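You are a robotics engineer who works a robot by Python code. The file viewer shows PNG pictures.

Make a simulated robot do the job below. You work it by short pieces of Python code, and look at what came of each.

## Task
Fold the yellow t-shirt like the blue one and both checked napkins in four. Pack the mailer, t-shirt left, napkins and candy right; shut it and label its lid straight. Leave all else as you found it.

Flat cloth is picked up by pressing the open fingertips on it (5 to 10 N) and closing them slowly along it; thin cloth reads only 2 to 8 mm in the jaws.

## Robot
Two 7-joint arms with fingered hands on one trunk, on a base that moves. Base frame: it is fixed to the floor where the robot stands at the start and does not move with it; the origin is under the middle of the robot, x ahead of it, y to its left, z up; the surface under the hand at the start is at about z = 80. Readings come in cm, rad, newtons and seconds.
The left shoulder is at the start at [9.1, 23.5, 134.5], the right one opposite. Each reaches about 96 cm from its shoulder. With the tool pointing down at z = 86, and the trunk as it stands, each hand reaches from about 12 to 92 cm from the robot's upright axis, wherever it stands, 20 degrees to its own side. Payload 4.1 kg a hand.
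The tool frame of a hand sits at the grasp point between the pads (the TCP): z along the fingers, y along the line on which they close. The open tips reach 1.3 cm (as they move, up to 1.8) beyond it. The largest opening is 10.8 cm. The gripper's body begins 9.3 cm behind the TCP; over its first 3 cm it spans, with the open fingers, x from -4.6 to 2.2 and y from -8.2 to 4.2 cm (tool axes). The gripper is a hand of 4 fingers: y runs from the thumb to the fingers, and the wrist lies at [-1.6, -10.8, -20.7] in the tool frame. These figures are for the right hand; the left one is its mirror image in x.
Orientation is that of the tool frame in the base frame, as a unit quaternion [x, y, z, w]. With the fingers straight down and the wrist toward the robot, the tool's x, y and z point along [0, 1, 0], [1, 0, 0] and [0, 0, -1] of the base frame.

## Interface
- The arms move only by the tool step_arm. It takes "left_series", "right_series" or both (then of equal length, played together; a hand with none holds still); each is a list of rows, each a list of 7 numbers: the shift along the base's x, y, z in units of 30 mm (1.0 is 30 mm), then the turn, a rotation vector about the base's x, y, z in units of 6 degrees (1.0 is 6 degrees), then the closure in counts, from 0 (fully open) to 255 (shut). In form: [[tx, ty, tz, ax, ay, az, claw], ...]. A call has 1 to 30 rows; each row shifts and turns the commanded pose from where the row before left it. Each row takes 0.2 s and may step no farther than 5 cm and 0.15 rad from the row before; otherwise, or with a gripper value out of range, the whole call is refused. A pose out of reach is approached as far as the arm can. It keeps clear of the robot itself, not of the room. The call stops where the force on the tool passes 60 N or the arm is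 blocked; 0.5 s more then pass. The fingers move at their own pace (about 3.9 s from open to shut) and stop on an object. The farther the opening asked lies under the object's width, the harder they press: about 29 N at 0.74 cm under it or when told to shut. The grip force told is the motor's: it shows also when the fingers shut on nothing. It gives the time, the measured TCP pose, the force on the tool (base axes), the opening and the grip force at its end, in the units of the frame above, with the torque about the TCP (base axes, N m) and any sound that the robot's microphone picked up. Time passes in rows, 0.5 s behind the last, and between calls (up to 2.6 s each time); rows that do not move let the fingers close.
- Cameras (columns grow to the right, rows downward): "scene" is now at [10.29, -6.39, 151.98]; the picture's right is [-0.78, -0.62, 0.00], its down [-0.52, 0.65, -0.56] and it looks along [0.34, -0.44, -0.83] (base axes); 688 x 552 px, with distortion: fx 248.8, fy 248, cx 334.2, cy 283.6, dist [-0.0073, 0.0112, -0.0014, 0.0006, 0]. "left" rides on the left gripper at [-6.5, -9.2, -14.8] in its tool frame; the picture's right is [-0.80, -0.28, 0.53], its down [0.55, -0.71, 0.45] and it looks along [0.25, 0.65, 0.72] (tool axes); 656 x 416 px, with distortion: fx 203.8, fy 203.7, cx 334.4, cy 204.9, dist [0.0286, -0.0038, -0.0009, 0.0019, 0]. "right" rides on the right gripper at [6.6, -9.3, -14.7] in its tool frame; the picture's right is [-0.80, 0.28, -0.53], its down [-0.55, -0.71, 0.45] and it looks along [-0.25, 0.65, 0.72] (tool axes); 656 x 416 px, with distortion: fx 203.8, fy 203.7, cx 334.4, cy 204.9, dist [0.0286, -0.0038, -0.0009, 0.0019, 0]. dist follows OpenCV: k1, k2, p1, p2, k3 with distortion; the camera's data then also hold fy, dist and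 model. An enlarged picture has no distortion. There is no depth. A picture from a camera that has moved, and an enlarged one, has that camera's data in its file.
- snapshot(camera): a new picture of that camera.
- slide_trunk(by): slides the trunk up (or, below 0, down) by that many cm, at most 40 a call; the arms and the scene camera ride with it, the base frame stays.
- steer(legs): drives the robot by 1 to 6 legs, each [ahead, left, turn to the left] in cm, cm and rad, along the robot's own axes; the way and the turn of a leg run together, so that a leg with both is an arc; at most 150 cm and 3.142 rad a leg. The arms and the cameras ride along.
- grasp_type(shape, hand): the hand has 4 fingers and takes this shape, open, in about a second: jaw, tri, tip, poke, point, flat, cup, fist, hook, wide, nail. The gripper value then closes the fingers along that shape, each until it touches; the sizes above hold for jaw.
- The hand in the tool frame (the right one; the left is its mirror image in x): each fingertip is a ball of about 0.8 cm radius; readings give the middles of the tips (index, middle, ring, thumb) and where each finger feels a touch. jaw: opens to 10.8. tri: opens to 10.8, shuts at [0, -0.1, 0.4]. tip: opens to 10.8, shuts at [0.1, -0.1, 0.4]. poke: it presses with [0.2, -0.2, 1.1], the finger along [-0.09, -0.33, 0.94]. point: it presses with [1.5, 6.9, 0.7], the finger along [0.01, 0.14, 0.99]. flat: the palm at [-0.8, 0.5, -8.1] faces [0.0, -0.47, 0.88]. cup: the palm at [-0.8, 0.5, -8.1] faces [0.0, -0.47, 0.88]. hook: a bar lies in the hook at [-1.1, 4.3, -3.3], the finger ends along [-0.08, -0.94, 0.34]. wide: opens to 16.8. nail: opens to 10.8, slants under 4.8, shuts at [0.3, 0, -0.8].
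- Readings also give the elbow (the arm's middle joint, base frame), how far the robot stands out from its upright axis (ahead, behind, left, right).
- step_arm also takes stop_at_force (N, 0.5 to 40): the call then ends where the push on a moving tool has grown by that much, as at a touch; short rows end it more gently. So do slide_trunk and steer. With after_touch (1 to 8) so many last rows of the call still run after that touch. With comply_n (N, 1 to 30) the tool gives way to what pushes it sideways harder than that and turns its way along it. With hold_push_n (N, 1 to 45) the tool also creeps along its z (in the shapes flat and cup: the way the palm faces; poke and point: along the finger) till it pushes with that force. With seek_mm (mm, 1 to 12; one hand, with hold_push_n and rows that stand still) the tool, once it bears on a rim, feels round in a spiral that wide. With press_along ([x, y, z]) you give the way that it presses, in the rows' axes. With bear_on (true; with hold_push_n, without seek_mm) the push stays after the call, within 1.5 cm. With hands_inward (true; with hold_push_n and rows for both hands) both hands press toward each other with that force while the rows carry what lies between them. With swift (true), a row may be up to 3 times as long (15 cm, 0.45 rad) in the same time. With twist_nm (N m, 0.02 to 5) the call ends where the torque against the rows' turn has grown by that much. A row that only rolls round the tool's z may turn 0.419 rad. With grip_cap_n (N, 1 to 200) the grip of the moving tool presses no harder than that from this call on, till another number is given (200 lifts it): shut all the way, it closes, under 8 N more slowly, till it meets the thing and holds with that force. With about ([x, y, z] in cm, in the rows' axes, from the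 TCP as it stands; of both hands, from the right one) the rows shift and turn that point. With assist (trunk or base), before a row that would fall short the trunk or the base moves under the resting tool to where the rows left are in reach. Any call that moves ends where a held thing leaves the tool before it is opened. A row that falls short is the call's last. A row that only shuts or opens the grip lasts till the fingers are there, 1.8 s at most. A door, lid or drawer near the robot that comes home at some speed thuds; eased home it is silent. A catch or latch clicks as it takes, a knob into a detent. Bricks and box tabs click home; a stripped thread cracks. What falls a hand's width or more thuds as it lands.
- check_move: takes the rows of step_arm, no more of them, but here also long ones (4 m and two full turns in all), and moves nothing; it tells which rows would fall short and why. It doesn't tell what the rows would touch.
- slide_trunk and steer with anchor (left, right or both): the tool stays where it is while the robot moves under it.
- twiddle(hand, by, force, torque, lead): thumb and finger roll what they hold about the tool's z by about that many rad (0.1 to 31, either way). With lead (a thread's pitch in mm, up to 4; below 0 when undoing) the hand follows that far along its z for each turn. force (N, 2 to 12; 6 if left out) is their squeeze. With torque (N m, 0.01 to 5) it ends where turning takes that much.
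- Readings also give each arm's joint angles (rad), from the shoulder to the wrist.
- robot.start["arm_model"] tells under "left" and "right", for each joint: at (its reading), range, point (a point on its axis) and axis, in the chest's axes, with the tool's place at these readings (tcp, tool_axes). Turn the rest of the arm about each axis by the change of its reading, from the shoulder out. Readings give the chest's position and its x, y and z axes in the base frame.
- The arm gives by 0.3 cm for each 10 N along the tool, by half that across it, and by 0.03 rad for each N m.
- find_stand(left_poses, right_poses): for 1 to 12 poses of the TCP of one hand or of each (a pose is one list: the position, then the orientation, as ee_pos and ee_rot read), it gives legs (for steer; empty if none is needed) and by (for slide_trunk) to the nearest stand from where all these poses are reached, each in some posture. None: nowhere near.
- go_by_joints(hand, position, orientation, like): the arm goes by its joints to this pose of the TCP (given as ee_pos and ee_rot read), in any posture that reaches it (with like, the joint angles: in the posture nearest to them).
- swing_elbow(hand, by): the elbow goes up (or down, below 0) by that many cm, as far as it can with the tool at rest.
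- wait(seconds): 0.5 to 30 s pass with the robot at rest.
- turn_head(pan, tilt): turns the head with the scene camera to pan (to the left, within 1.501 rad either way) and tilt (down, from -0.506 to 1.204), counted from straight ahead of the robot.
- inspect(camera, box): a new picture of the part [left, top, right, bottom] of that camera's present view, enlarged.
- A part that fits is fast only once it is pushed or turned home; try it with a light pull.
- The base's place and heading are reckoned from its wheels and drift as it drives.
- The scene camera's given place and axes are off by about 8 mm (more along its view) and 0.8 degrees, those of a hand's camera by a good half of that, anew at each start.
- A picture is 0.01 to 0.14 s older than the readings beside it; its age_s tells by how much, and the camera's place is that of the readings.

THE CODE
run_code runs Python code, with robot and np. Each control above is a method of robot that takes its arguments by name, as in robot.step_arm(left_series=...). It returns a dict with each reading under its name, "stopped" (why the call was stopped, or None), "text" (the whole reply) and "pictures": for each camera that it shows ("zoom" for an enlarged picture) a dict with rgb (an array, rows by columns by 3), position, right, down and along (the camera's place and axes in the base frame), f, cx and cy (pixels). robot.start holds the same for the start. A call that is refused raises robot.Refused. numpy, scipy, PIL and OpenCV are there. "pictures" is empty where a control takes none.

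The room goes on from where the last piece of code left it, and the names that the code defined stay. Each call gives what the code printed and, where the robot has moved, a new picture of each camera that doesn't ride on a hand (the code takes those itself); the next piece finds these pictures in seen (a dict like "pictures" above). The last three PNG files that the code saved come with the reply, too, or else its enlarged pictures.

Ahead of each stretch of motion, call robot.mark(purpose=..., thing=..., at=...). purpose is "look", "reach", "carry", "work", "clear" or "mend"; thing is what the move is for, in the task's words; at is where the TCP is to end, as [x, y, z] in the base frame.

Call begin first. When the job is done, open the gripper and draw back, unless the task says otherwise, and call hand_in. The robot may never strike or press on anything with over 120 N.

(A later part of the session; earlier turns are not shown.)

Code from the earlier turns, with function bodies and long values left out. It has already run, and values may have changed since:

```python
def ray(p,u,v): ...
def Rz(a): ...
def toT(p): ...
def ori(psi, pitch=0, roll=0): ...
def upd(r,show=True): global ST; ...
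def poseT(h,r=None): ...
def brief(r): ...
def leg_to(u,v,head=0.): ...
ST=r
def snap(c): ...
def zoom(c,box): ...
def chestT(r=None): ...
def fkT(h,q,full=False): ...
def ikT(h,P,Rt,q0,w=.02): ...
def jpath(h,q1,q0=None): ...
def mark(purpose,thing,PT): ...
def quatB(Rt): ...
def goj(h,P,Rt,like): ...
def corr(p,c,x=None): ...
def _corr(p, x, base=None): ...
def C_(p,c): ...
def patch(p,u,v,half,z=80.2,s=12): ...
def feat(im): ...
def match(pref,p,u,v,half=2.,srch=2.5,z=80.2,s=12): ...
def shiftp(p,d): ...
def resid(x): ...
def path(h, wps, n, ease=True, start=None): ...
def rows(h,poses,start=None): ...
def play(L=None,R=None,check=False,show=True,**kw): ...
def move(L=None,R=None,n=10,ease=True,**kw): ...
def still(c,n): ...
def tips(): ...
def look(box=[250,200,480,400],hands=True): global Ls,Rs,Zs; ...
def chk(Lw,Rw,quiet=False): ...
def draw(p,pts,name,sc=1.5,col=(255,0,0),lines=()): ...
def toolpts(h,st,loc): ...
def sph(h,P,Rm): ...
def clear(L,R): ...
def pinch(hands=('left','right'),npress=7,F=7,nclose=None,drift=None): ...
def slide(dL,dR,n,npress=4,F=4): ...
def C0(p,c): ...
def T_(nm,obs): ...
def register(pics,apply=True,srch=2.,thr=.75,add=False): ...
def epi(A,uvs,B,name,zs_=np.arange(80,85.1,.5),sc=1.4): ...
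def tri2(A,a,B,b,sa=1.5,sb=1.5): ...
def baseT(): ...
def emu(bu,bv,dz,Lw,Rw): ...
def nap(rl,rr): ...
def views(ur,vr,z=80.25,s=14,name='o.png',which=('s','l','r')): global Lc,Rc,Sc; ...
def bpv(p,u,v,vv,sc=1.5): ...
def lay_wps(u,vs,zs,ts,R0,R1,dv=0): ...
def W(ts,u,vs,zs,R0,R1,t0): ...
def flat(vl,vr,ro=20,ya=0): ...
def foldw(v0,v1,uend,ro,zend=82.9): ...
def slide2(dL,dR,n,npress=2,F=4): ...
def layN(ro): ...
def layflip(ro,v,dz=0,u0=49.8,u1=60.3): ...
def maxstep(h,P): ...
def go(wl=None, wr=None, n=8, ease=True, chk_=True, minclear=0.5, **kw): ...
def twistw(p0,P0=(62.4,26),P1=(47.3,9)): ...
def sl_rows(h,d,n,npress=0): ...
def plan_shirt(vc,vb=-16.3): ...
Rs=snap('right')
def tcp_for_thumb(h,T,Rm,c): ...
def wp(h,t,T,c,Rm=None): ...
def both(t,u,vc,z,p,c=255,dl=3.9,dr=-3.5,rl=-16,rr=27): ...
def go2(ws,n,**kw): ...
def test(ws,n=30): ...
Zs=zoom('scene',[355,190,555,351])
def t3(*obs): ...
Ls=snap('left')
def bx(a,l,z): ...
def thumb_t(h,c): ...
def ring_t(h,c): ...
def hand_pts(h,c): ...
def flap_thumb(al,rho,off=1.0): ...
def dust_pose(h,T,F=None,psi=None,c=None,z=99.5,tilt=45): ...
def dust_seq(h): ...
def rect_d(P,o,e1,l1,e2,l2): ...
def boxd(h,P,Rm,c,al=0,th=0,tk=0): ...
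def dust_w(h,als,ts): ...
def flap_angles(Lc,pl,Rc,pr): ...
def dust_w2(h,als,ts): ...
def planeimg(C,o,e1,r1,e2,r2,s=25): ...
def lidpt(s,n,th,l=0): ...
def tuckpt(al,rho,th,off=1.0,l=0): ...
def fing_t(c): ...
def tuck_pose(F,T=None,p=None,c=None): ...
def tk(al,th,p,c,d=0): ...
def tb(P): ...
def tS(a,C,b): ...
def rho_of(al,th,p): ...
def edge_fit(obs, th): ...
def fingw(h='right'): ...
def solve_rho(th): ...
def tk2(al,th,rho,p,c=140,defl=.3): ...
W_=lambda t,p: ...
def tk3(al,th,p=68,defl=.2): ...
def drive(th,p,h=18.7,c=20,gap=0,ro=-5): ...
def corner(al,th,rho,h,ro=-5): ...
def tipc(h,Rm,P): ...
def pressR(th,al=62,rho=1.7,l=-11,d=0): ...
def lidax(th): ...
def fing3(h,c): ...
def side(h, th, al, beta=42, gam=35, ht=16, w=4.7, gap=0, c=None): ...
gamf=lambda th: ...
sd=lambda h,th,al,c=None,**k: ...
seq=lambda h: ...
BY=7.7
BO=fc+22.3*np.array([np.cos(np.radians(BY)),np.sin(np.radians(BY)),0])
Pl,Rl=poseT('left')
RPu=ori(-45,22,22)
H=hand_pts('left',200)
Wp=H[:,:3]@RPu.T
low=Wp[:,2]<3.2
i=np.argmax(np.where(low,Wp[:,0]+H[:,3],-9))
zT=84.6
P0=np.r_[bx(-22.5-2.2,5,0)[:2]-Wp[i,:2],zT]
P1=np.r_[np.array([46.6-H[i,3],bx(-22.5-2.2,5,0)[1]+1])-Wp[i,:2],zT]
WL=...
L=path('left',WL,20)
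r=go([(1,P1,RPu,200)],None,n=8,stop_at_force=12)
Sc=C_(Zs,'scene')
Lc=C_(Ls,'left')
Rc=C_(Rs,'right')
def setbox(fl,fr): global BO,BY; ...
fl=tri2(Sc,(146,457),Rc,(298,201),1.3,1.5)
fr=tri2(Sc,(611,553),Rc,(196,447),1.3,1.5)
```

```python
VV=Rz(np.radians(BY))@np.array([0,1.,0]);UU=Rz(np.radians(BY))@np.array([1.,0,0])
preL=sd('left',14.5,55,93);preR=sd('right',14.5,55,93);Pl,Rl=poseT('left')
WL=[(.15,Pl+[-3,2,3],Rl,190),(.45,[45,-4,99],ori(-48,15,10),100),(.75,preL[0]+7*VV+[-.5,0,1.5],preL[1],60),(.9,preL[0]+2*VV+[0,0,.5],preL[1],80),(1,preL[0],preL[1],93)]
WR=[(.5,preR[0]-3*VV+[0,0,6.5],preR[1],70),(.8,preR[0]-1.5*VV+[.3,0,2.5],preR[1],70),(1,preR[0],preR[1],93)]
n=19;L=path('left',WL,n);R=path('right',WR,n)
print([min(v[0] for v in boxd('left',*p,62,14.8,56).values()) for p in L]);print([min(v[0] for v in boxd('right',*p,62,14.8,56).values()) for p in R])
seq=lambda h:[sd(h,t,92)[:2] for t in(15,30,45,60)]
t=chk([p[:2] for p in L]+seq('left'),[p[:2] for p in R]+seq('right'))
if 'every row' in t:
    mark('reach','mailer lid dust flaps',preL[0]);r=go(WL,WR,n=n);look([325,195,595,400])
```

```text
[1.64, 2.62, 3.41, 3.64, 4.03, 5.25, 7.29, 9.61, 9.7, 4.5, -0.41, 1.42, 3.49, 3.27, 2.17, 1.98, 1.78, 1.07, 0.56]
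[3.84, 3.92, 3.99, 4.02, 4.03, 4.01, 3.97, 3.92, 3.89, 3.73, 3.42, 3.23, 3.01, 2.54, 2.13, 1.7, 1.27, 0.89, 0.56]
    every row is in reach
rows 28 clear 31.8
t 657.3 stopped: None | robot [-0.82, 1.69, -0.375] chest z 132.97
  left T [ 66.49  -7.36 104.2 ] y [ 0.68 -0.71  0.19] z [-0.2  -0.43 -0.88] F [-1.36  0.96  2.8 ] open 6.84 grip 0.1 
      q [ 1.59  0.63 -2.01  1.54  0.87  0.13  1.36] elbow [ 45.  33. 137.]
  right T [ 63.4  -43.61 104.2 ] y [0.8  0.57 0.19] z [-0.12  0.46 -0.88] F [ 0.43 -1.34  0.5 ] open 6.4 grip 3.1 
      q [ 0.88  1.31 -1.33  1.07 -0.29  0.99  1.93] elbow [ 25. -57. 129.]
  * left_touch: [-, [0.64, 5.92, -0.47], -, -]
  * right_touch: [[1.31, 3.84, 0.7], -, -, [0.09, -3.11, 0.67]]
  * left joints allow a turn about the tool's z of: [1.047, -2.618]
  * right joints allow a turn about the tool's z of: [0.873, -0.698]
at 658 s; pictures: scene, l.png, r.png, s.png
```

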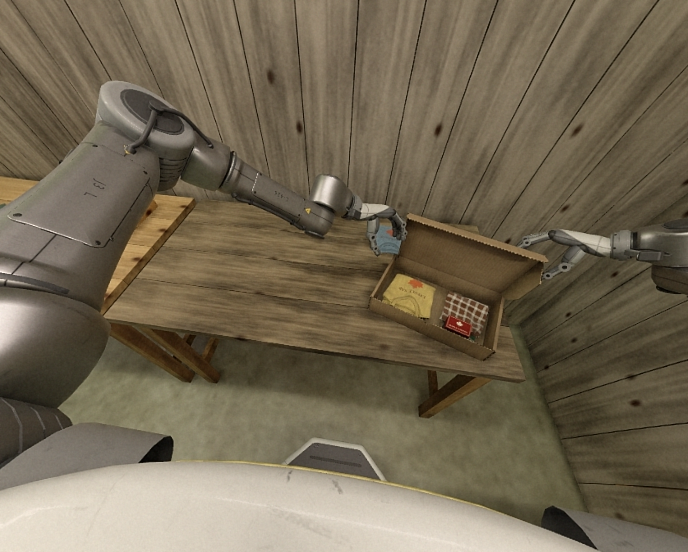

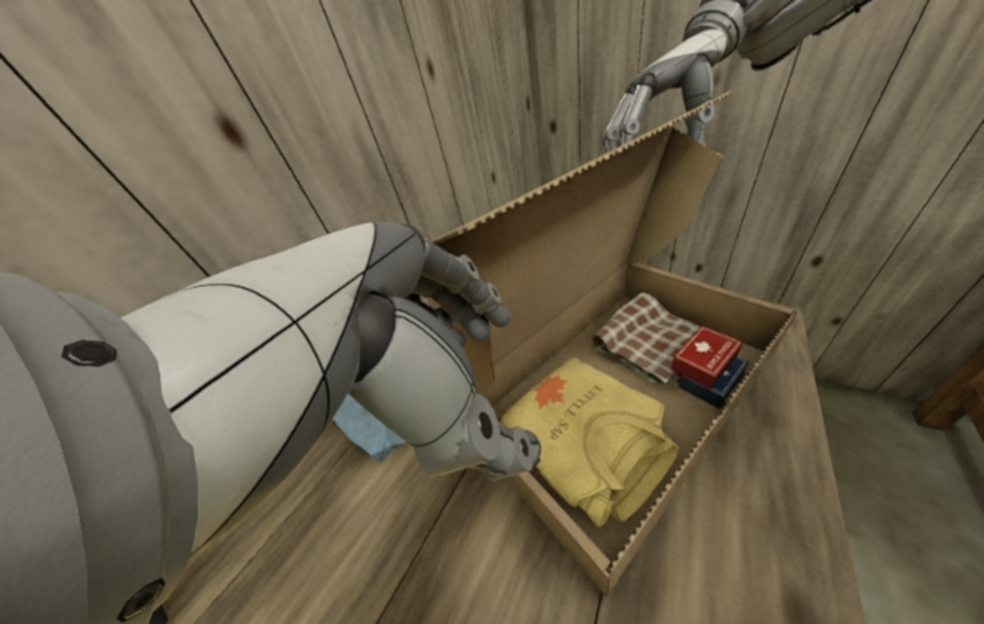

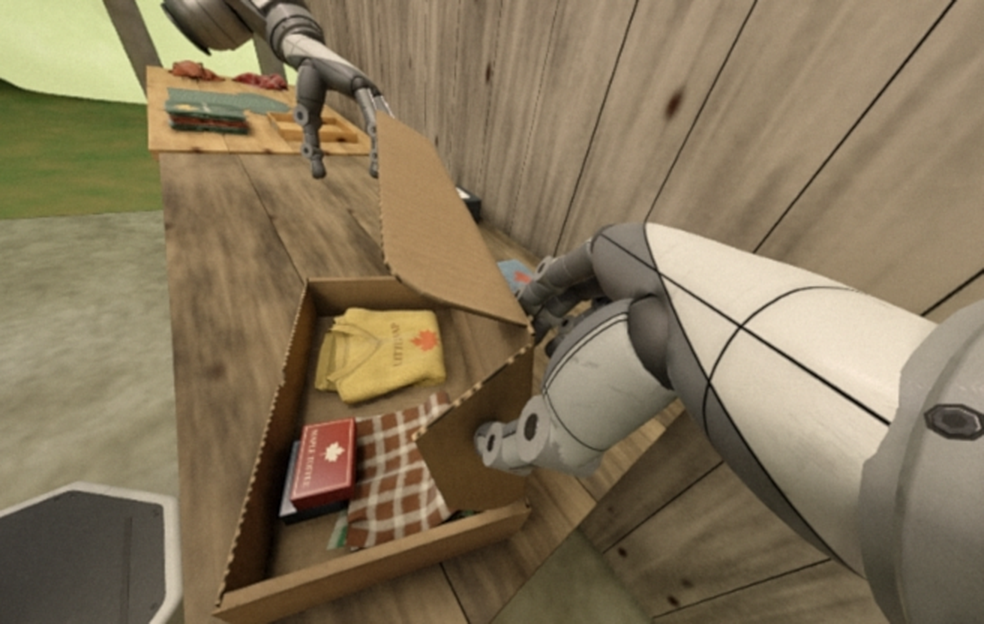

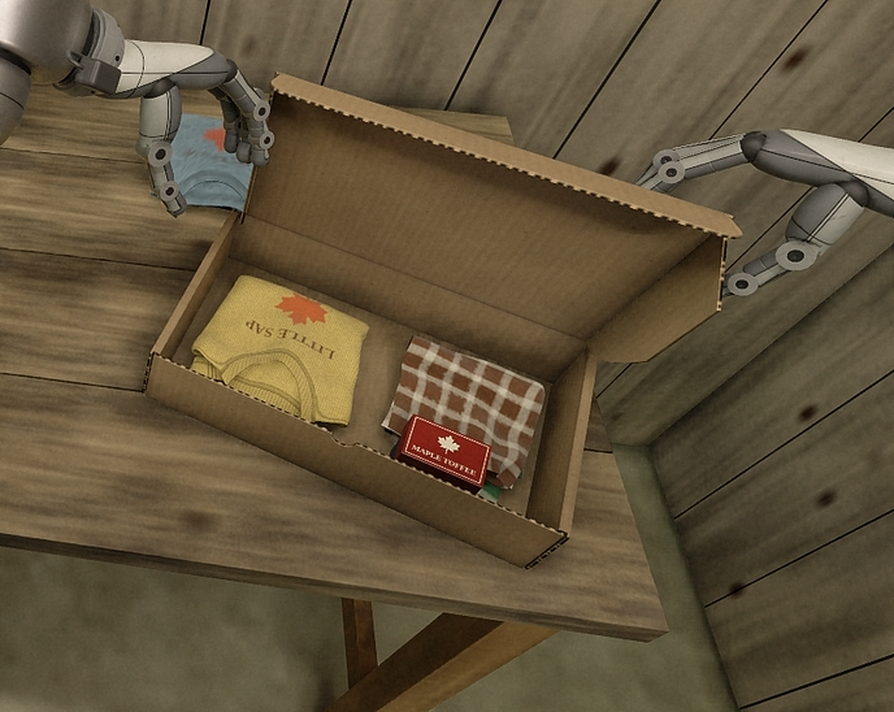

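```python
Sc=C_(Zs,'scene');Lc=C_(Ls,'left');Rc=C_(Rs,'right')
fl=tri2(Sc,(152,354),Rc,(307,279),1.3,1.5);fr=tri2(Sc,(565,537),Rc,(221,597),1.3,1.5);print(fl,fr,tri2(Sc,(152,354),Lc,(612,572),1.3,1.5),tri2(Sc,(565,537),Lc,(795,311),1.3,1.5))
setbox(fl[0],fr[0])
print('lidTR',tS((735,217),Rc,(530,328)),'flapR',tS((719,310),Rc,(414,438)),tS((719,310),Lc,(723,155)))
print('flapL',tS((244,220),Lc,(494,383)))
print('corners',[np.round(bx(a,l,0),1) for a in(0,-22.5) for l in(19.2,-19.2)])
for h in('left','right'):
    P,Rm=poseT(h);print(h,[tb(P+Rm@np.array(t)) for t in ST[h+'_fingertips']])
```

```text
(array([59.42, -4.35, 87.43]), array([0.13, 0.13])) (array([ 46.03, -39.01,  87.51]), array([0.24, 0.24])) (array([59.14, -4.45, 87.64]), array([0.09, 0.09])) (array([ 45.99, -39.34,  87.4 ]), array([0.12, 0.12]))
box [ 73.56 -29.62   0.  ] -21.127992021279134 37.15509913242779
lidTR (array([ -4.96, -17.89,  21.68]), array([0.08, 0.08])) flapR (array([-10.15, -19.6 ,  17.28]), array([0.03, 0.03])) (array([-10.02, -19.68,  17.16]), array([0.01, 0.01]))
flapL (array([-7.59, 15.89,  6.56]), array([0.2, 0.2]))
corners [array([ 80.5, -11.7,   0. ]), array([ 66.6, -47.5,   0. ]), array([59.5, -3.6,  0. ]), array([ 45.7, -39.4,   0. ])]
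left [array([-11.25,  15.56,  17.53]), array([-10.52,  17.1 ,  16.65]), array([-9.56, 18.57, 16.34]), array([-18.13,  20.21,  15.43])]
right [array([ -2.95, -12.73,  17.44]), array([ -1.62, -13.67,  16.77]), array([ -0.19, -14.66,  16.28]), array([ -6.16, -19.75,  15.53])]
at 658 s; pictures: none, as the robot has not moved
```

```python
VV=Rz(np.radians(BY))@np.array([0,1.,0]);UU=Rz(np.radians(BY))@np.array([1.,0,0])
def clr(h,poses,al,th,tk,keys=None):
    return np.array([min(v[0] for k,v in boxd(h,*p,al,th,tk).items() if keys is None or k in keys) for p in poses])
Pl,Rl=poseT('left');Pr,Rr=poseT('right')
RW=ori(-90+BY,0,15);PW=bx(-17.5,18.7,86.0)
WL=[(.25,Pl+5*VV-1.5*UU,Rl,100),(.7,PW+[0,0,7]+1.5*VV-1*UU,ori(-80+BY,3,12),140),(1,PW,RW,150)]
WR=[(.4,Pr-3*VV+1*UU+[0,0,1],Rr,70),(1,Pr-6*VV+1*UU+[0,0,5],Rr,70)]
n=18;L=path('left',WL,n);R=path('right',WR,n)
print(clr('left',L,65,14,56),clr('left',L,100,14,56));print(clr('right',R,62,14,56))
T0=np.array([68.8,-25,0]);PW1=T0+Rz(np.radians(-1.5))@np.array([-17.5,18.7,86]);RW1=ori(-91.5,0,15)
chk([p[:2] for p in L]+[(PW1,RW1)],[p[:2] for p in R]+[R[-1][:2]])
```

```text
[-0.94 -0.39  0.03  1.03  1.68  1.61  1.51  1.41  1.56  3.14  4.77  3.9   2.61  1.71  1.33  1.34  1.49  1.64] [-0.15  0.76  1.97  3.1   3.83  3.85  3.68  3.92  3.63  3.48  4.29  3.9   2.61  1.71  1.33  1.34  1.49  1.64]
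[0.31 0.48 0.67 0.88 1.1  1.32 1.54 1.72 1.88 2.03 2.16 2.27 2.37 2.45 2.52 2.59 2.65 2.72]
    every row is in reach
at 658 s; pictures: scene
```

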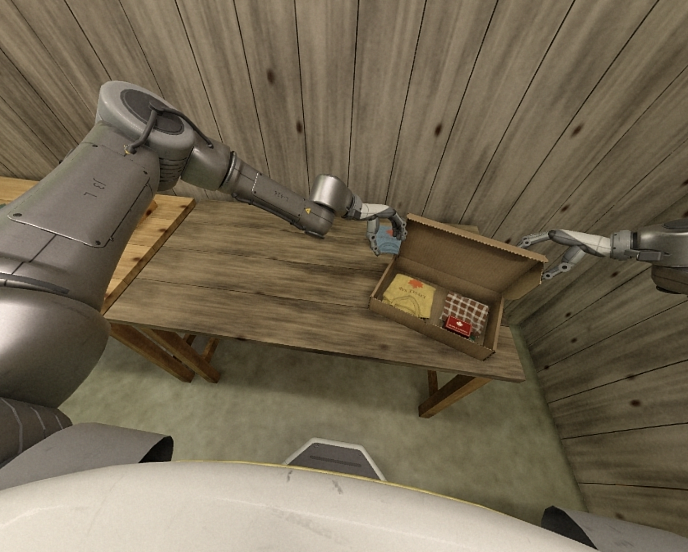

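```python
mark('mend','mailer',PW)
r=go(WL,WR,n=18)
print([l for l in r['text'].split('\n') if 'touch' in l or 'sound' in l])
look([325,195,595,400])
```

```text
rows 22 clear 32.9
t 662.3 stopped: None | robot [-0.82, 1.69, -0.375] chest z 133.07
  left T [63.89 -5.9  85.94] y [-0.36 -0.93  0.  ] z [ 0.24 -0.1  -0.97] F [ 0.82 -0.43  0.4 ] open 4.47 grip 0.1 
      q [ 1.48  0.32 -2.31  1.13  0.38  0.46  0.68] elbow [ 46.  24. 129.]
  right T [ 62.14 -49.63 109.21] y [0.8  0.57 0.19] z [-0.12  0.46 -0.88] F [ 0.09  1.65 -1.5 ] open 8.11 grip 0.1 
      q [ 0.92  1.37 -1.33  0.96 -0.27  1.16  1.92] elbow [ 24. -58. 132.]
  * left joints allow a turn about the tool's z of: [0.873, -2.967]
  * right joints allow a turn about the tool's z of: [0.873, -0.524]
[]
at 662 s; pictures: scene, l.png, r.png, s.png
```

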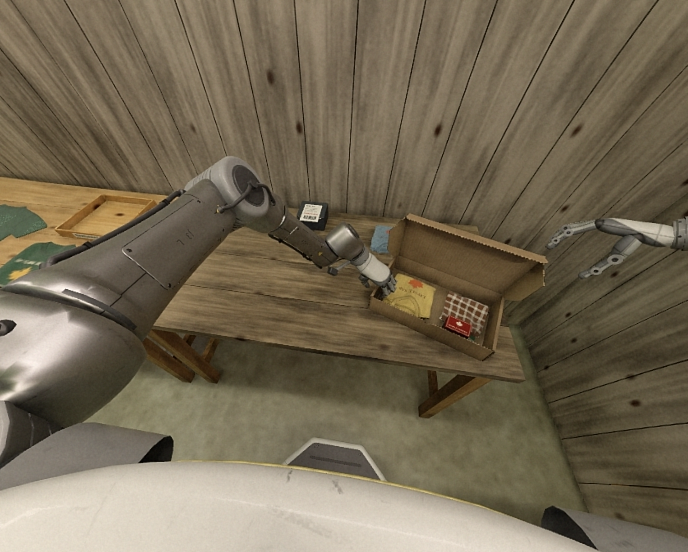

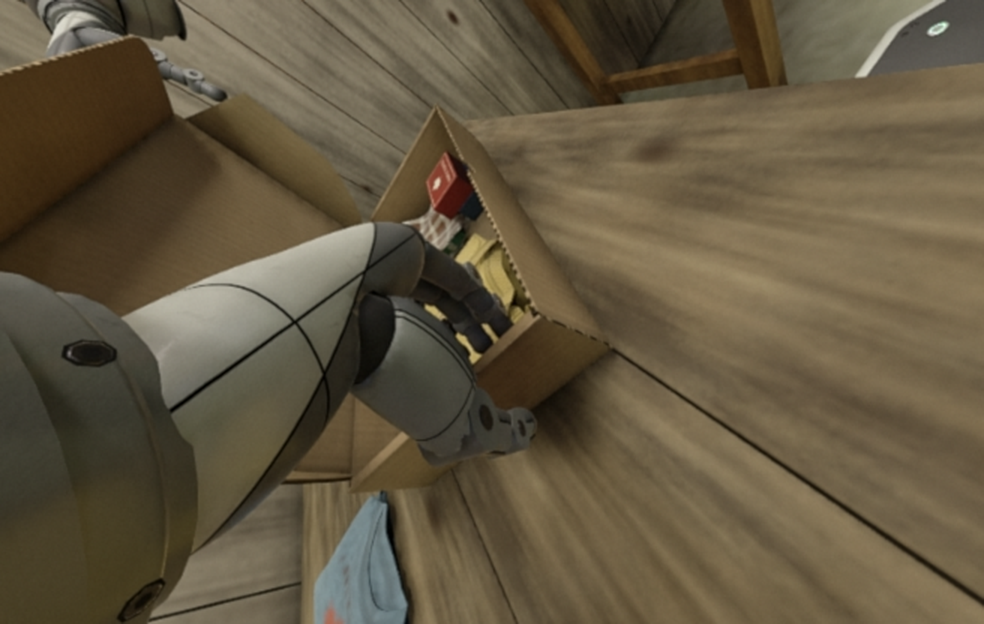

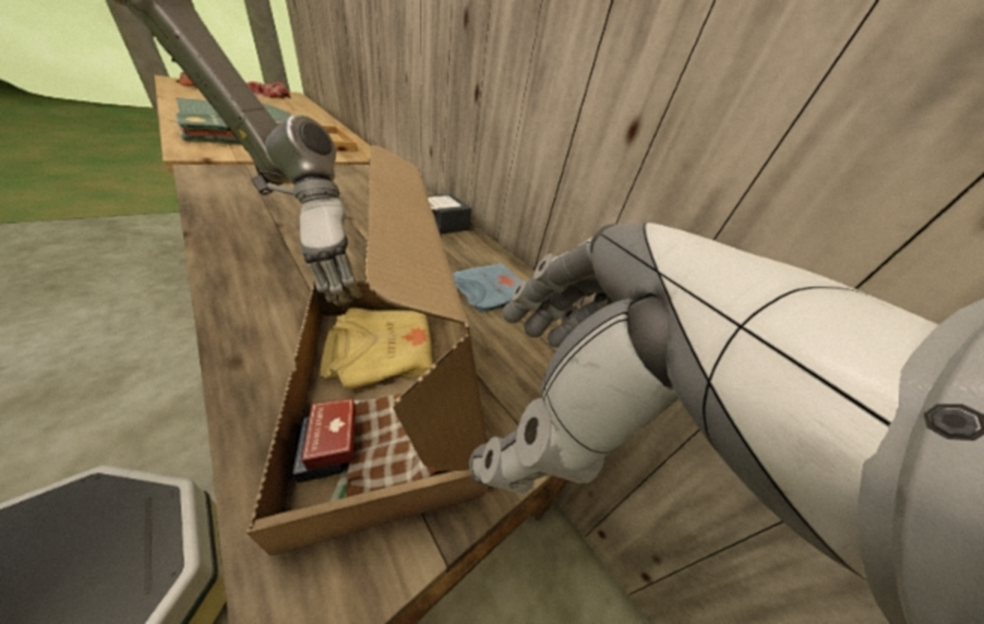

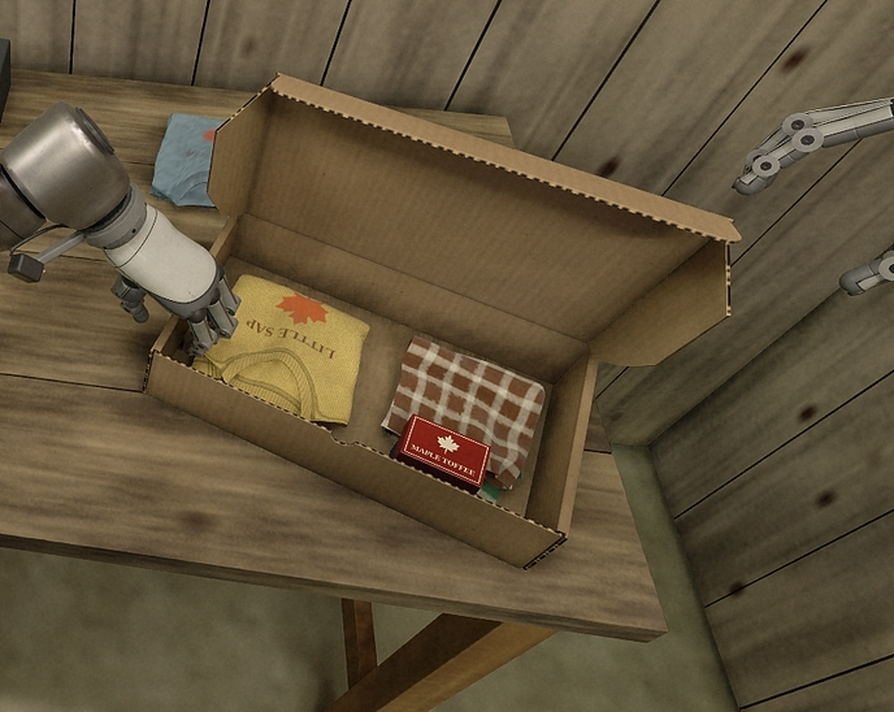

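```python
T0=np.array([69.5,-25,0]);PW1=T0+Rz(np.radians(-1.5))@np.array([-17.5,18.7,86])
mark('mend','mailer',PW1)
r=play(still((150,250),7)+still(250,1),None,grip_cap_n=10)
r=go([(1,PW1,RW1,250)],None,n=11)
print([l for l in r['text'].split('\n') if 'touch' in l or 'sound' in l])
look([325,195,595,400])
```

```text
t 666.0 stopped: None | robot [-0.82, 1.69, -0.375] chest z 133.07
  left T [63.92 -5.94 85.99] y [-0.36 -0.93  0.  ] z [ 0.24 -0.1  -0.97] F [ 0.74 -0.78  1.  ] open 1.35 grip 10.4 
      q [ 1.48  0.32 -2.31  1.13  0.38  0.46  0.68] elbow [ 46.  24. 129.]
  right T [ 62.15 -49.6  109.21] y [0.8  0.57 0.19] z [-0.12  0.46 -0.88] F [ 0.18  1.69 -1.5 ] open 8.11 grip 0.0 
      q [ 0.92  1.37 -1.33  0.96 -0.27  1.16  1.92] elbow [ 24. -58. 132.]
  * left_touch: [[-0.74, 0.86, 0.36], [1.07, 0.77, 0.36], [2.72, 0.75, -0.09], [-0.1, -0.24, 0.11]]
  * left joints allow a turn about the tool's z of: [0.873, -2.967]
rows 11 clear 40.2
t 668.7 stopped: None | robot [-0.82, 1.69, -0.375] chest z 133.06
  left T [52.5  -5.79 86.02] y [-0.03 -1.   -0.01] z [ 0.26  0.   -0.97] F [1.93 0.56 0.2 ] open 1.04 grip 9.9 
      q [ 1.31  0.53 -2.02  1.73  0.25 -0.31  0.79] elbow [ 44.  33. 126.]
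  right T [ 62.15 -49.59 109.2 ] y [0.8  0.57 0.19] z [-0.12  0.46 -0.88] F [ 0.15  1.78 -1.3 ] open 8.11 grip 0.1 
      q [ 0.92  1.37 -1.33  0.96 -0.27  1.16  1.92] elbow [ 25. -58. 132.]
  * left_touch: [[-0.78, 0.69, 0.39], [1.1, 0.76, 0.43], [2.71, 0.79, 0.07], [-0.16, -0.25, 0.16]]
  * left joints allow a turn about the tool's z of: [2.094, -2.618]
['left_touch: [[-0.78, 0.69, 0.39], [1.1, 0.76, 0.43], [2.71, 0.79, 0.07], [-0.16, -0.25, 0.16]]']
at 669 s; pictures: scene, l.png, r.png, s.png
```

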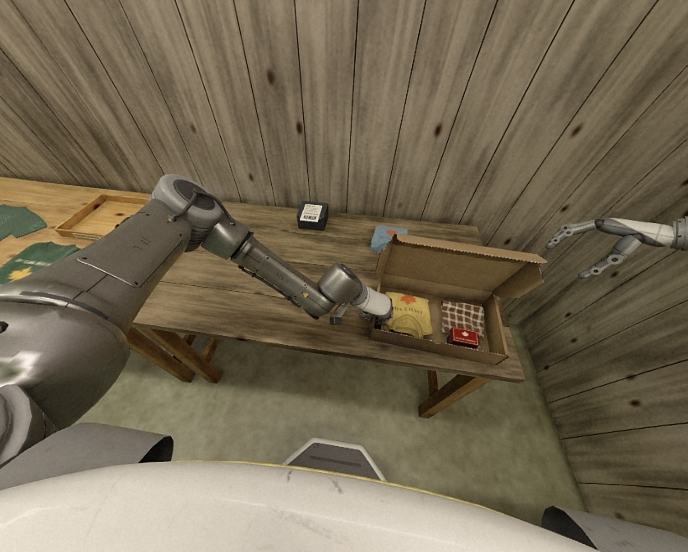

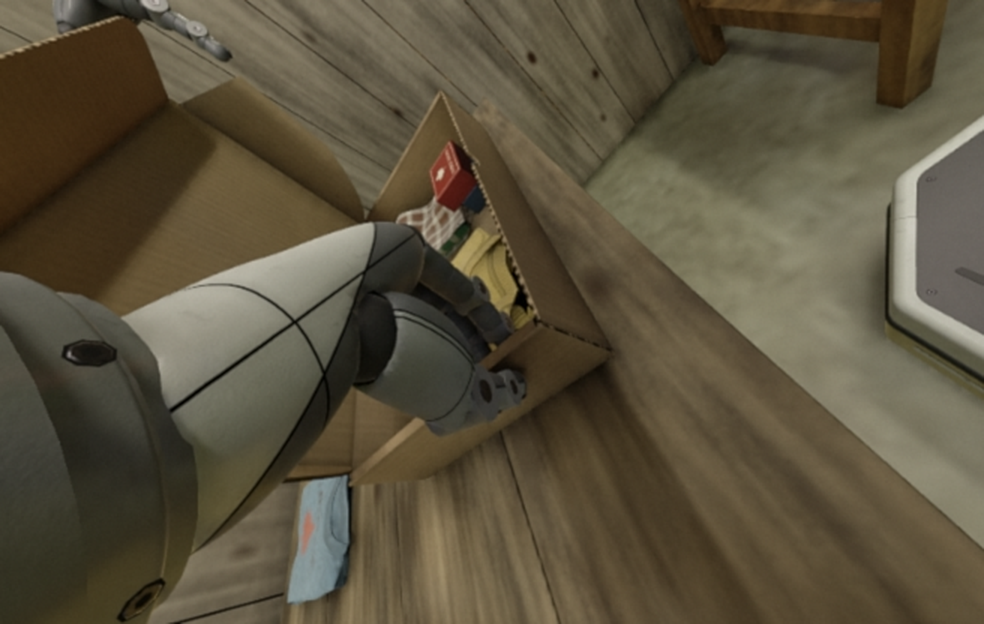

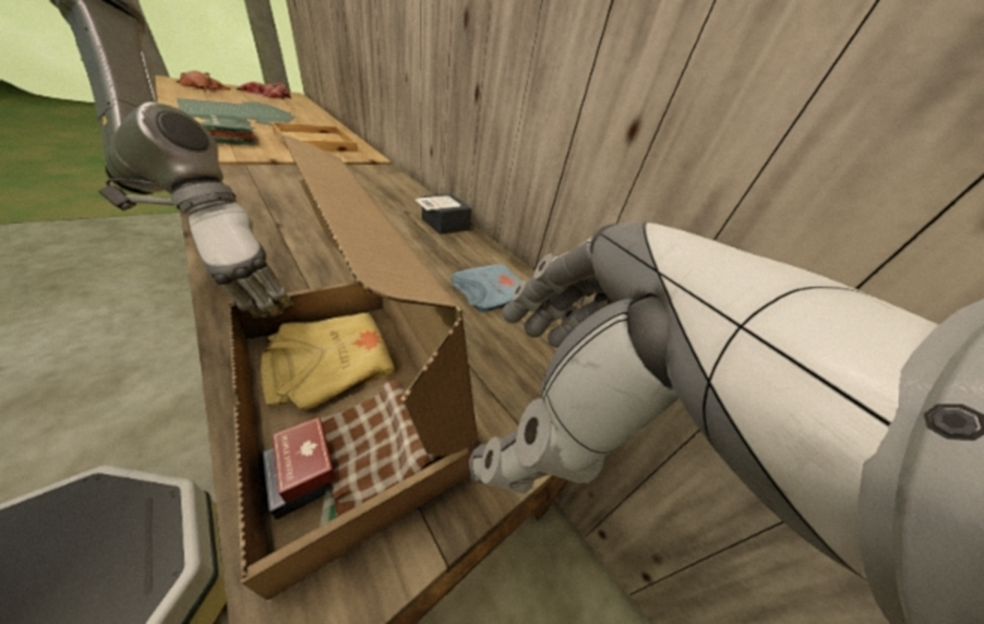

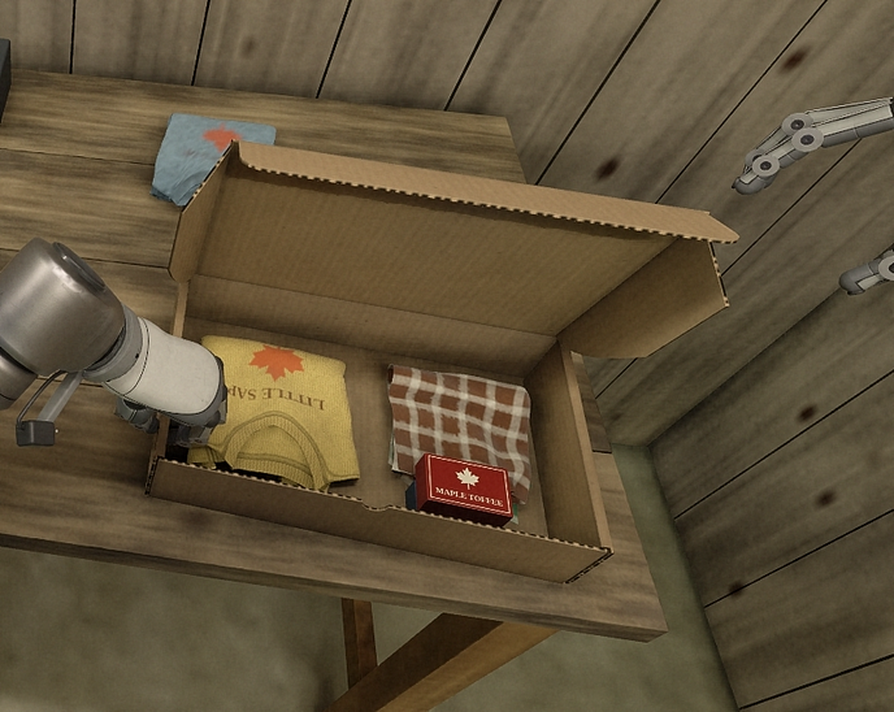

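```python
Sc=C_(Zs,'scene');Lc=C_(Ls,'left');Rc=C_(Rs,'right')
fl=tri2(Sc,(158,458),Rc,(233,305),1.3,1.5);fr=tri2(Sc,(607,548),Rc,(245,566),1.3,1.5);print(fl,fr,tri2(Sc,(158,458),Lc,(537,319),1.3,1.5),tri2(Sc,(607,548),Lc,(443,94),1.3,1.5))
setbox(fl[0],fr[0])
print('lidTR',tS((709,212),Rc,(461,309)),'flapR',tS((728,307),Rc,(404,397)),'flapL',tS((183,211),Rc,(304,184)))
VV=Rz(np.radians(BY))@np.array([0,1.,0]);UU=Rz(np.radians(BY))@np.array([1.,0,0])
preL=sd('left',14.5,53,93);preR=sd('right',14.5,53,93);Pl,Rl=poseT('left');Pr,Rr=poseT('right')
WL=[(.2,Pl+[0,0,5.5],Rl,150),(.45,Pl+[3,9,12],ori(-70,5,5),90),(.72,preL[0]+8.5*VV+[.8,0,0],preL[1],50),(.88,preL[0]+3*VV+[.4,0,0],preL[1],70),(1,preL[0],preL[1],93)]
WR=[(.6,preR[0]-2.5*VV+[.3,0,2.5],preR[1],70),(1,preR[0],preR[1],93)]
n=22;L=path('left',WL,n,start=(Pl,Rl));R=path('right',WR,n)
L=[(p[0],p[1],min(p[2],150)) for p in L]
print(clr('left',L,62,14.8,56));print(clr('right',R,62,14.8,56),maxstep('left',L))
seq=lambda h:[sd(h,t,92)[:2] for t in(15,30,45,60)]
t=chk([p[:2] for p in L]+seq('left'),[p[:2] for p in R]+seq('right'))
```

```text
(array([48.49, -5.53, 87.19]), array([0.14, 0.14])) (array([ 45.27, -42.11,  87.91]), array([0.12, 0.12])) (array([47.98, -5.51, 87.8 ]), array([0.02, 0.02])) (array([ 45.38, -42.64,  87.09]), array([0.18, 0.18]))
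box [ 69.1  -25.67   0.  ] -5.024780275915158 36.721707829614175
lidTR (array([ -4.63, -17.83,  21.58]), array([0.08, 0.08])) flapR (array([ -9.82, -20.32,  17.39]), array([0.15, 0.15])) flapL (array([-9.37, 20.21, 17.07]), array([0.02, 0.02]))
[1.31 1.31 1.44 1.93 2.84 4.03 4.55 4.04 3.18 3.5  2.91 1.94 3.81 5.2  5.6  4.5  3.22 2.57 2.35 2.06 1.31 0.71]
[3.79 3.72 3.64 3.56 3.49 3.41 3.34 3.27 3.2  3.14 3.09 3.02 2.92 2.78 2.63 2.31 1.98 1.67 1.38 1.13 0.91 0.71] (np.float64(4.04361419944962), np.float64(0.13816055606288577))
    every row is in reach
at 669 s; pictures: scene
```

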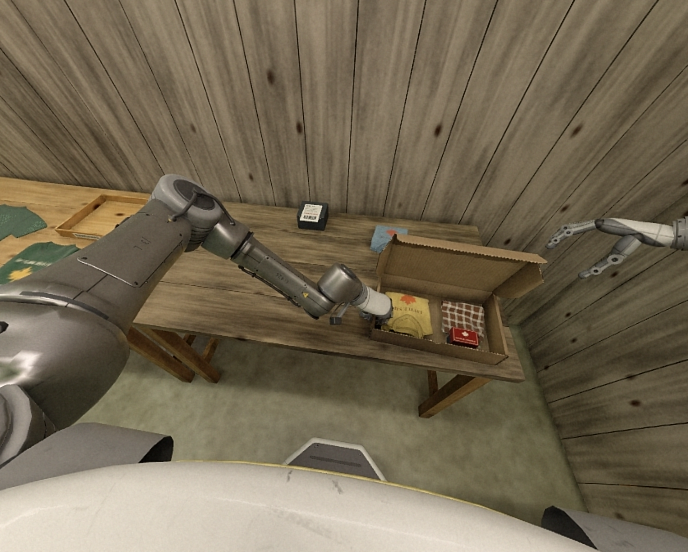

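```python
setbox(np.array([48.2,-5.5,0]),np.array([45.35,-42.4,0]))
VV=Rz(np.radians(BY))@np.array([0,1.,0]);UU=Rz(np.radians(BY))@np.array([1.,0,0])
preL=sd('left',13.5,53,93);preR=sd('right',13.5,53,93)
WL=[(.2,Pl+[0,0,5.5],Rl,150),(.45,Pl+[3,11,12],ori(-70,5,5),90),(.72,preL[0]+9.5*VV+[.8,0,0],preL[1],50),(.88,preL[0]+3*VV+[.4,0,0],preL[1],70),(1,preL[0],preL[1],93)]
WR=[(.6,preR[0]-2.5*VV+[.3,0,2.5],preR[1],70),(1,preR[0],preR[1],93)]
Lf=[(p[0],p[1],min(p[2],150)) for p in path('left',WL,200)];cl=clr('left',Lf,62,13.5,56);cr=clr('right',path('right',WR,100),62,13.5,56);print(cl[:185].min(),cl.min(),cr.min())
if cl[:185].min()>1 and min(cl.min(),cr.min())>.4:
    mark('reach','mailer lid dust flaps',preL[0])
    r=play(still((220,150),2)+still(150,3),None)
    r=go(WL,WR,n=22)
    print([l for l in r['text'].split('\n') if 'touch' in l or 'sound' in l]);look([325,195,595,400])
```

```text
box [ 69.02 -25.57   0.  ] -4.416515668227628 37.00989732490486
1.4 0.67 0.67
t 671.3 stopped: None | robot [-0.82, 1.69, -0.375] chest z 133.06
  left T [52.51 -5.79 86.04] y [-0.03 -1.   -0.01] z [ 0.26  0.   -0.97] F [1.91 0.87 0.3 ] open 4.45 grip 0.0 
      q [ 1.31  0.53 -2.02  1.73  0.25 -0.31  0.79] elbow [ 44.  33. 126.]
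  right T [ 62.15 -49.58 109.2 ] y [0.8  0.57 0.19] z [-0.12  0.46 -0.88] F [ 0.18  1.69 -1.4 ] open 8.11 grip 0.2 
      q [ 0.92  1.37 -1.33  0.96 -0.27  1.16  1.92] elbow [ 25. -58. 132.]
  * left joints allow a turn about the tool's z of: [2.094, -2.618]
rows 22 clear 32.0
t 676.7 stopped: None | robot [-0.82, 1.69, -0.375] chest z 133.13
  left T [ 66.6   -7.08 104.26] y [ 0.69 -0.7   0.17] z [-0.2  -0.42 -0.88] F [-1.36  0.43 -0.2 ] open 6.84 grip 0.0 
      q [ 1.61  0.62 -2.04  1.55  0.95  0.13  1.31] elbow [ 45.  33. 138.]
  right T [ 63.67 -43.51 104.34] y [0.79 0.58 0.18] z [-0.13  0.45 -0.88] F [-0.11  0.28 -0.2 ] open 6.89 grip 0.2 
      q [ 0.89  1.29 -1.33  1.05 -0.31  1.01  1.94] elbow [ 26. -57. 129.]
  * left joints allow a turn about the tool's z of: [1.222, -2.618]
  * right joints allow a turn about the tool's z of: [0.698, -0.698]
[]
at 677 s; pictures: scene, l.png, r.png, s.png
```

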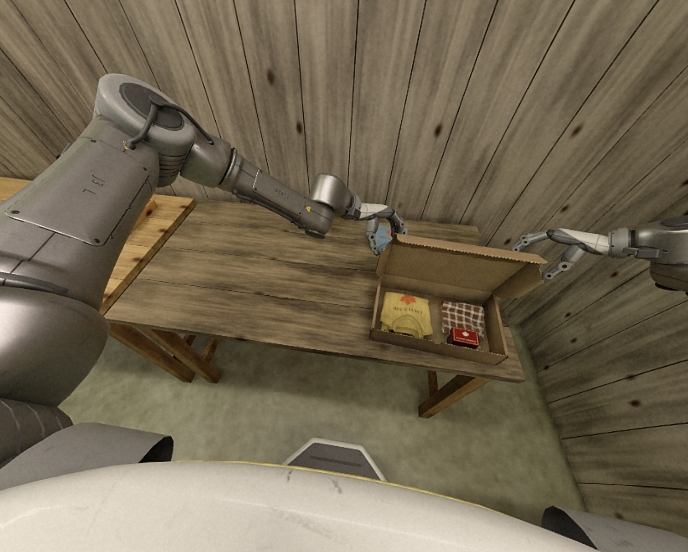

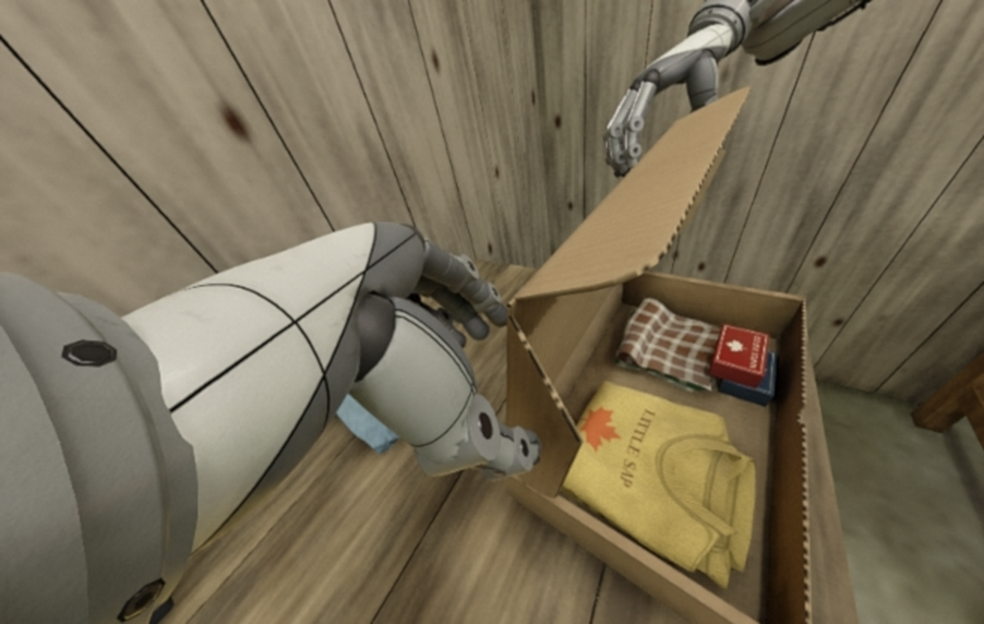

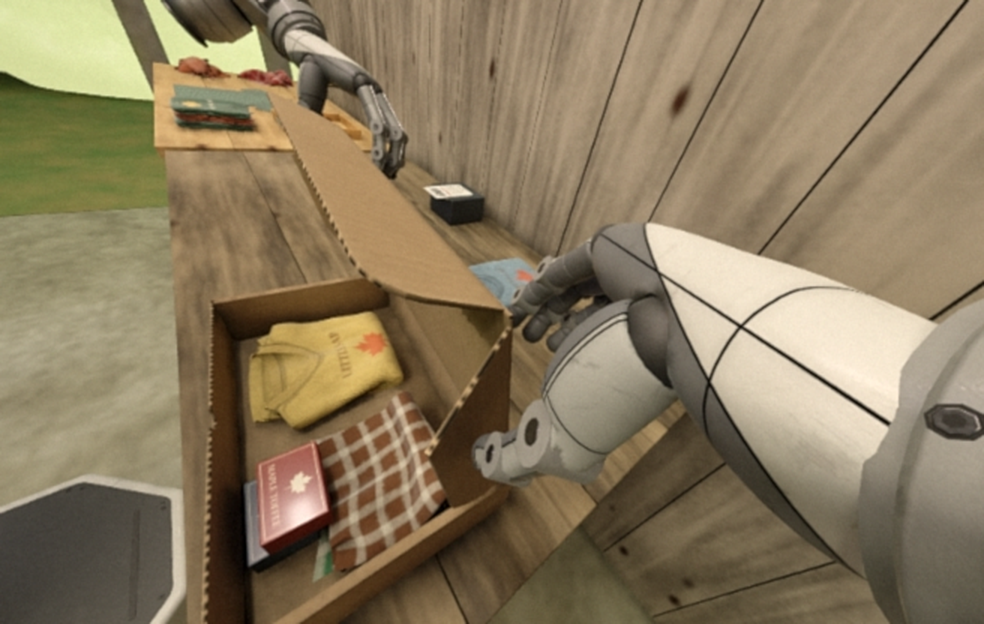

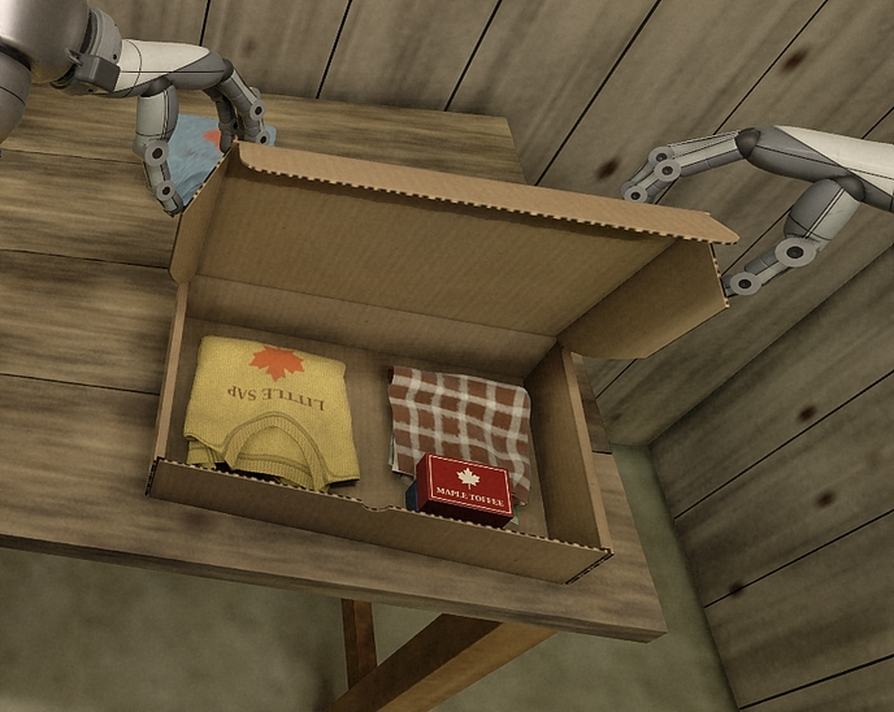

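```python
def sw(h,t,th,al,c=None): p=sd(h,th,al,c);return (t,p[0],p[1],p[2])
ws=lambda h:[sw(h,.16,13.5,75,93),sw(h,.33,14,94),sw(h,.66,27,94),sw(h,1,41,94)]
mark('work','mailer lid',ws('left')[-1][1])
r=go(ws('left'),ws('right'),n=13,stop_at_force=14)
print([l for l in r['text'].split('\n') if 'touch' in l or 'sound' in l]);look([325,215,595,420])
```

```text
rows 13 clear 26.0
t 681.9 stopped: None | robot [-0.82, 1.69, -0.375] chest z 133.13
  left T [57.74 -9.23 99.45] y [ 0.53 -0.68  0.51] z [ 0.02 -0.59 -0.81] F [0.02 0.22 1.5 ] open 6.81 grip 0.0 
      q [ 0.91  0.66 -1.37  1.75  0.33 -0.14  1.05] elbow [ 37.  41. 116.]
  right T [ 55.42 -40.04  99.65] y [0.63 0.6  0.5 ] z [ 0.1   0.57 -0.81] F [ 0.59 -0.95  3.2 ] open 5.1 grip 0.4 
      q [ 0.41  1.35 -0.99  1.4  -0.07  0.86  1.4 ] elbow [ 17. -60. 125.]
  * left_touch: [-, -, -, [0.16, -3.93, 0.71]]
  * right_touch: [[1.16, 2.97, 0.6], -, -, [-0.16, -2.88, 0.61]]
  * left joints allow a turn about the tool's z of: [5.236, -2.793]
  * right joints allow a turn about the tool's z of: [4.189, -4.887]
['left_touch: [-, -, -, [0.16, -3.93, 0.71]]', 'right_touch: [[1.16, 2.97, 0.6], -, -, [-0.16, -2.88, 0.61]]']
at 682 s; pictures: scene, l.png, r.png, s.png
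```

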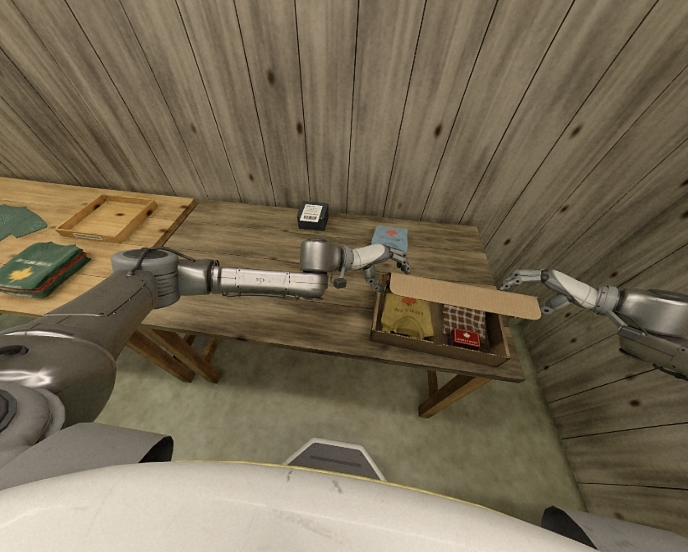

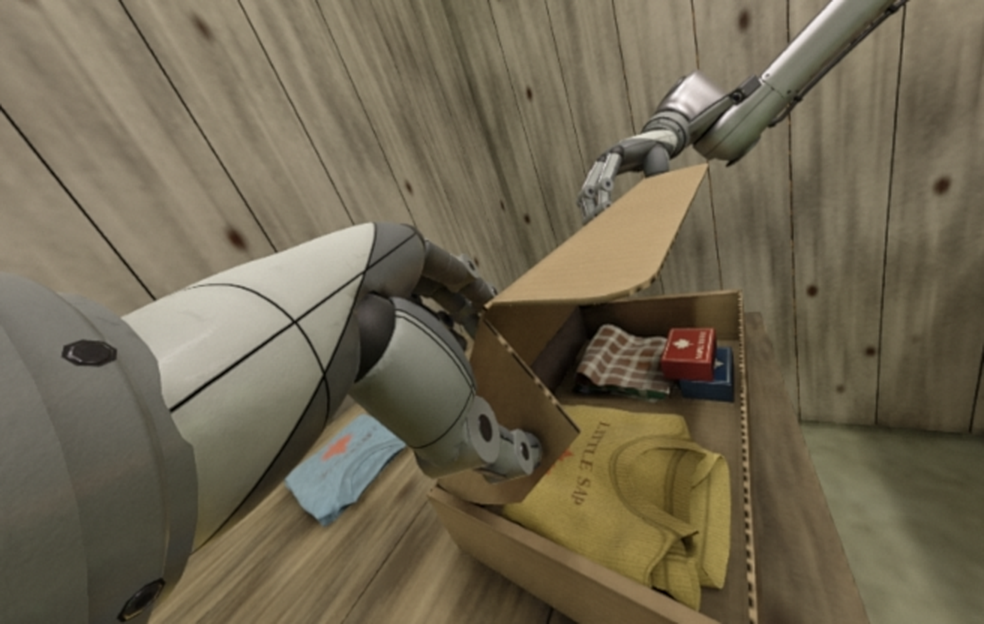

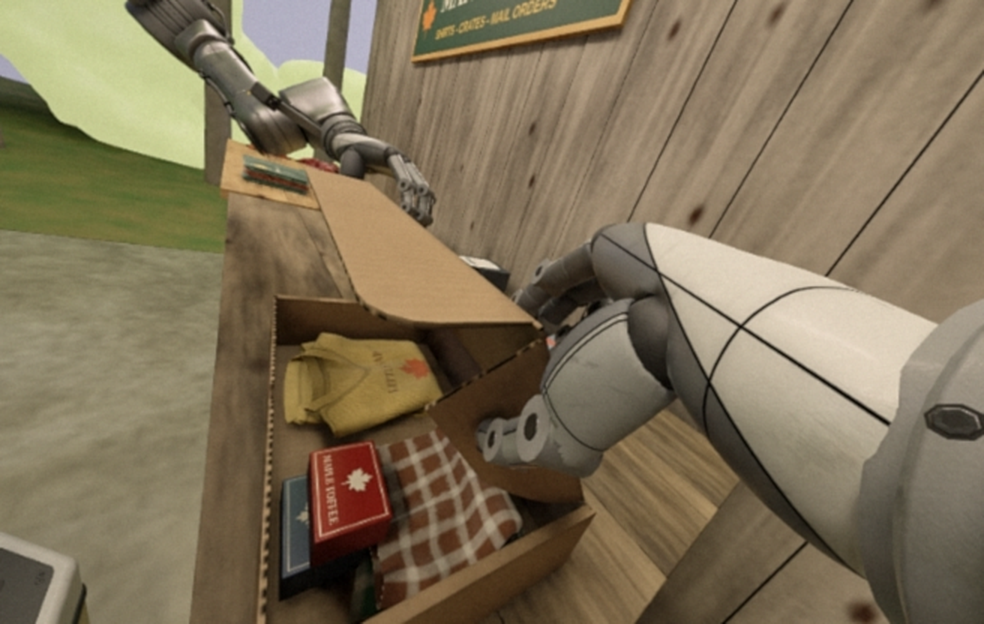

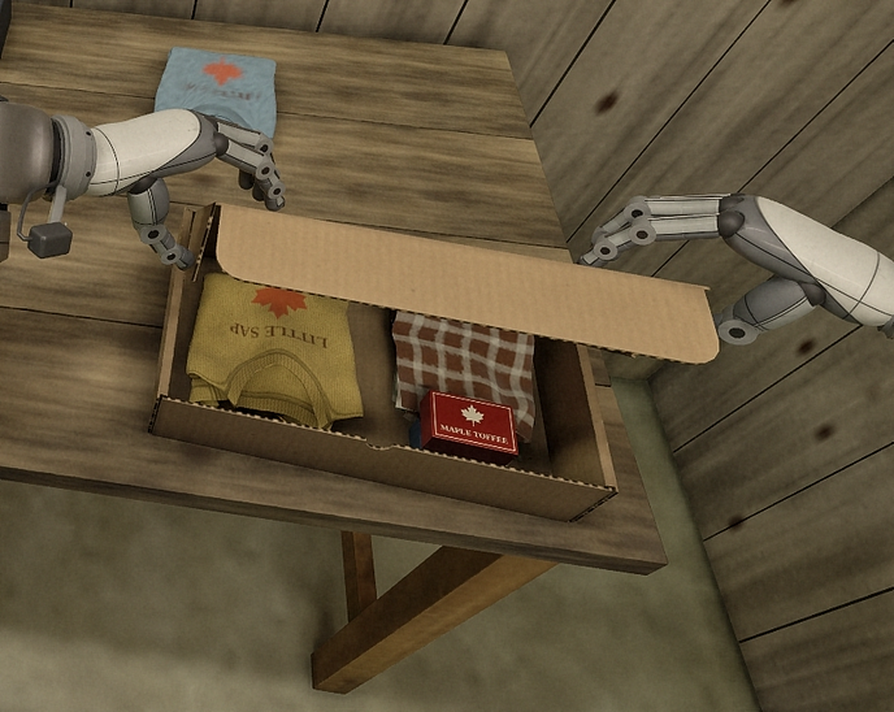

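```python
ws=lambda h:[sw(h,.5,51,93),sw(h,1,61,91)]
mark('work','mailer lid',ws('left')[-1][1])
r=go(ws('left'),ws('right'),n=7,stop_at_force=14)
print([l for l in r['text'].split('\n') if 'touch' in l or 'sound' in l]);look([325,215,595,420])
```

```text
rows 7 clear 26.6
t 684.9 stopped: None | robot [-0.82, 1.69, -0.375] chest z 133.13
  left T [54.55 -8.57 94.54] y [ 0.33 -0.67  0.67] z [ 0.11 -0.68 -0.73] F [-0.56 -0.22  2.5 ] open 6.37 grip 0.0 
      q [ 0.69  0.61 -1.29  1.66  0.16  0.12  0.82] elbow [ 31.  41. 109.]
  right T [ 52.11 -40.08  94.45] y [0.41 0.61 0.68] z [ 0.22  0.65 -0.72] F [ 0.09 -1.58  2.  ] open 6.37 grip 0.0 
      q [ 0.26  1.2  -0.89  1.26 -0.02  1.08  1.02] elbow [ 15. -58. 118.]
  * left_touch: [[-1.08, 3.7, 0.69], -, -, -]
  * right_touch: [[1.16, 3.87, 0.79], -, -, [-0.19, -3.46, 0.7]]
  * left joints allow a turn about the tool's z of: [4.712, -1.745]
  * right joints allow a turn about the tool's z of: [4.538, -6.283]
['left_touch: [[-1.08, 3.7, 0.69], -, -, -]', 'right_touch: [[1.16, 3.87, 0.79], -, -, [-0.19, -3.46, 0.7]]']
at 685 s; pictures: scene, l.png, r.png, s.png
```

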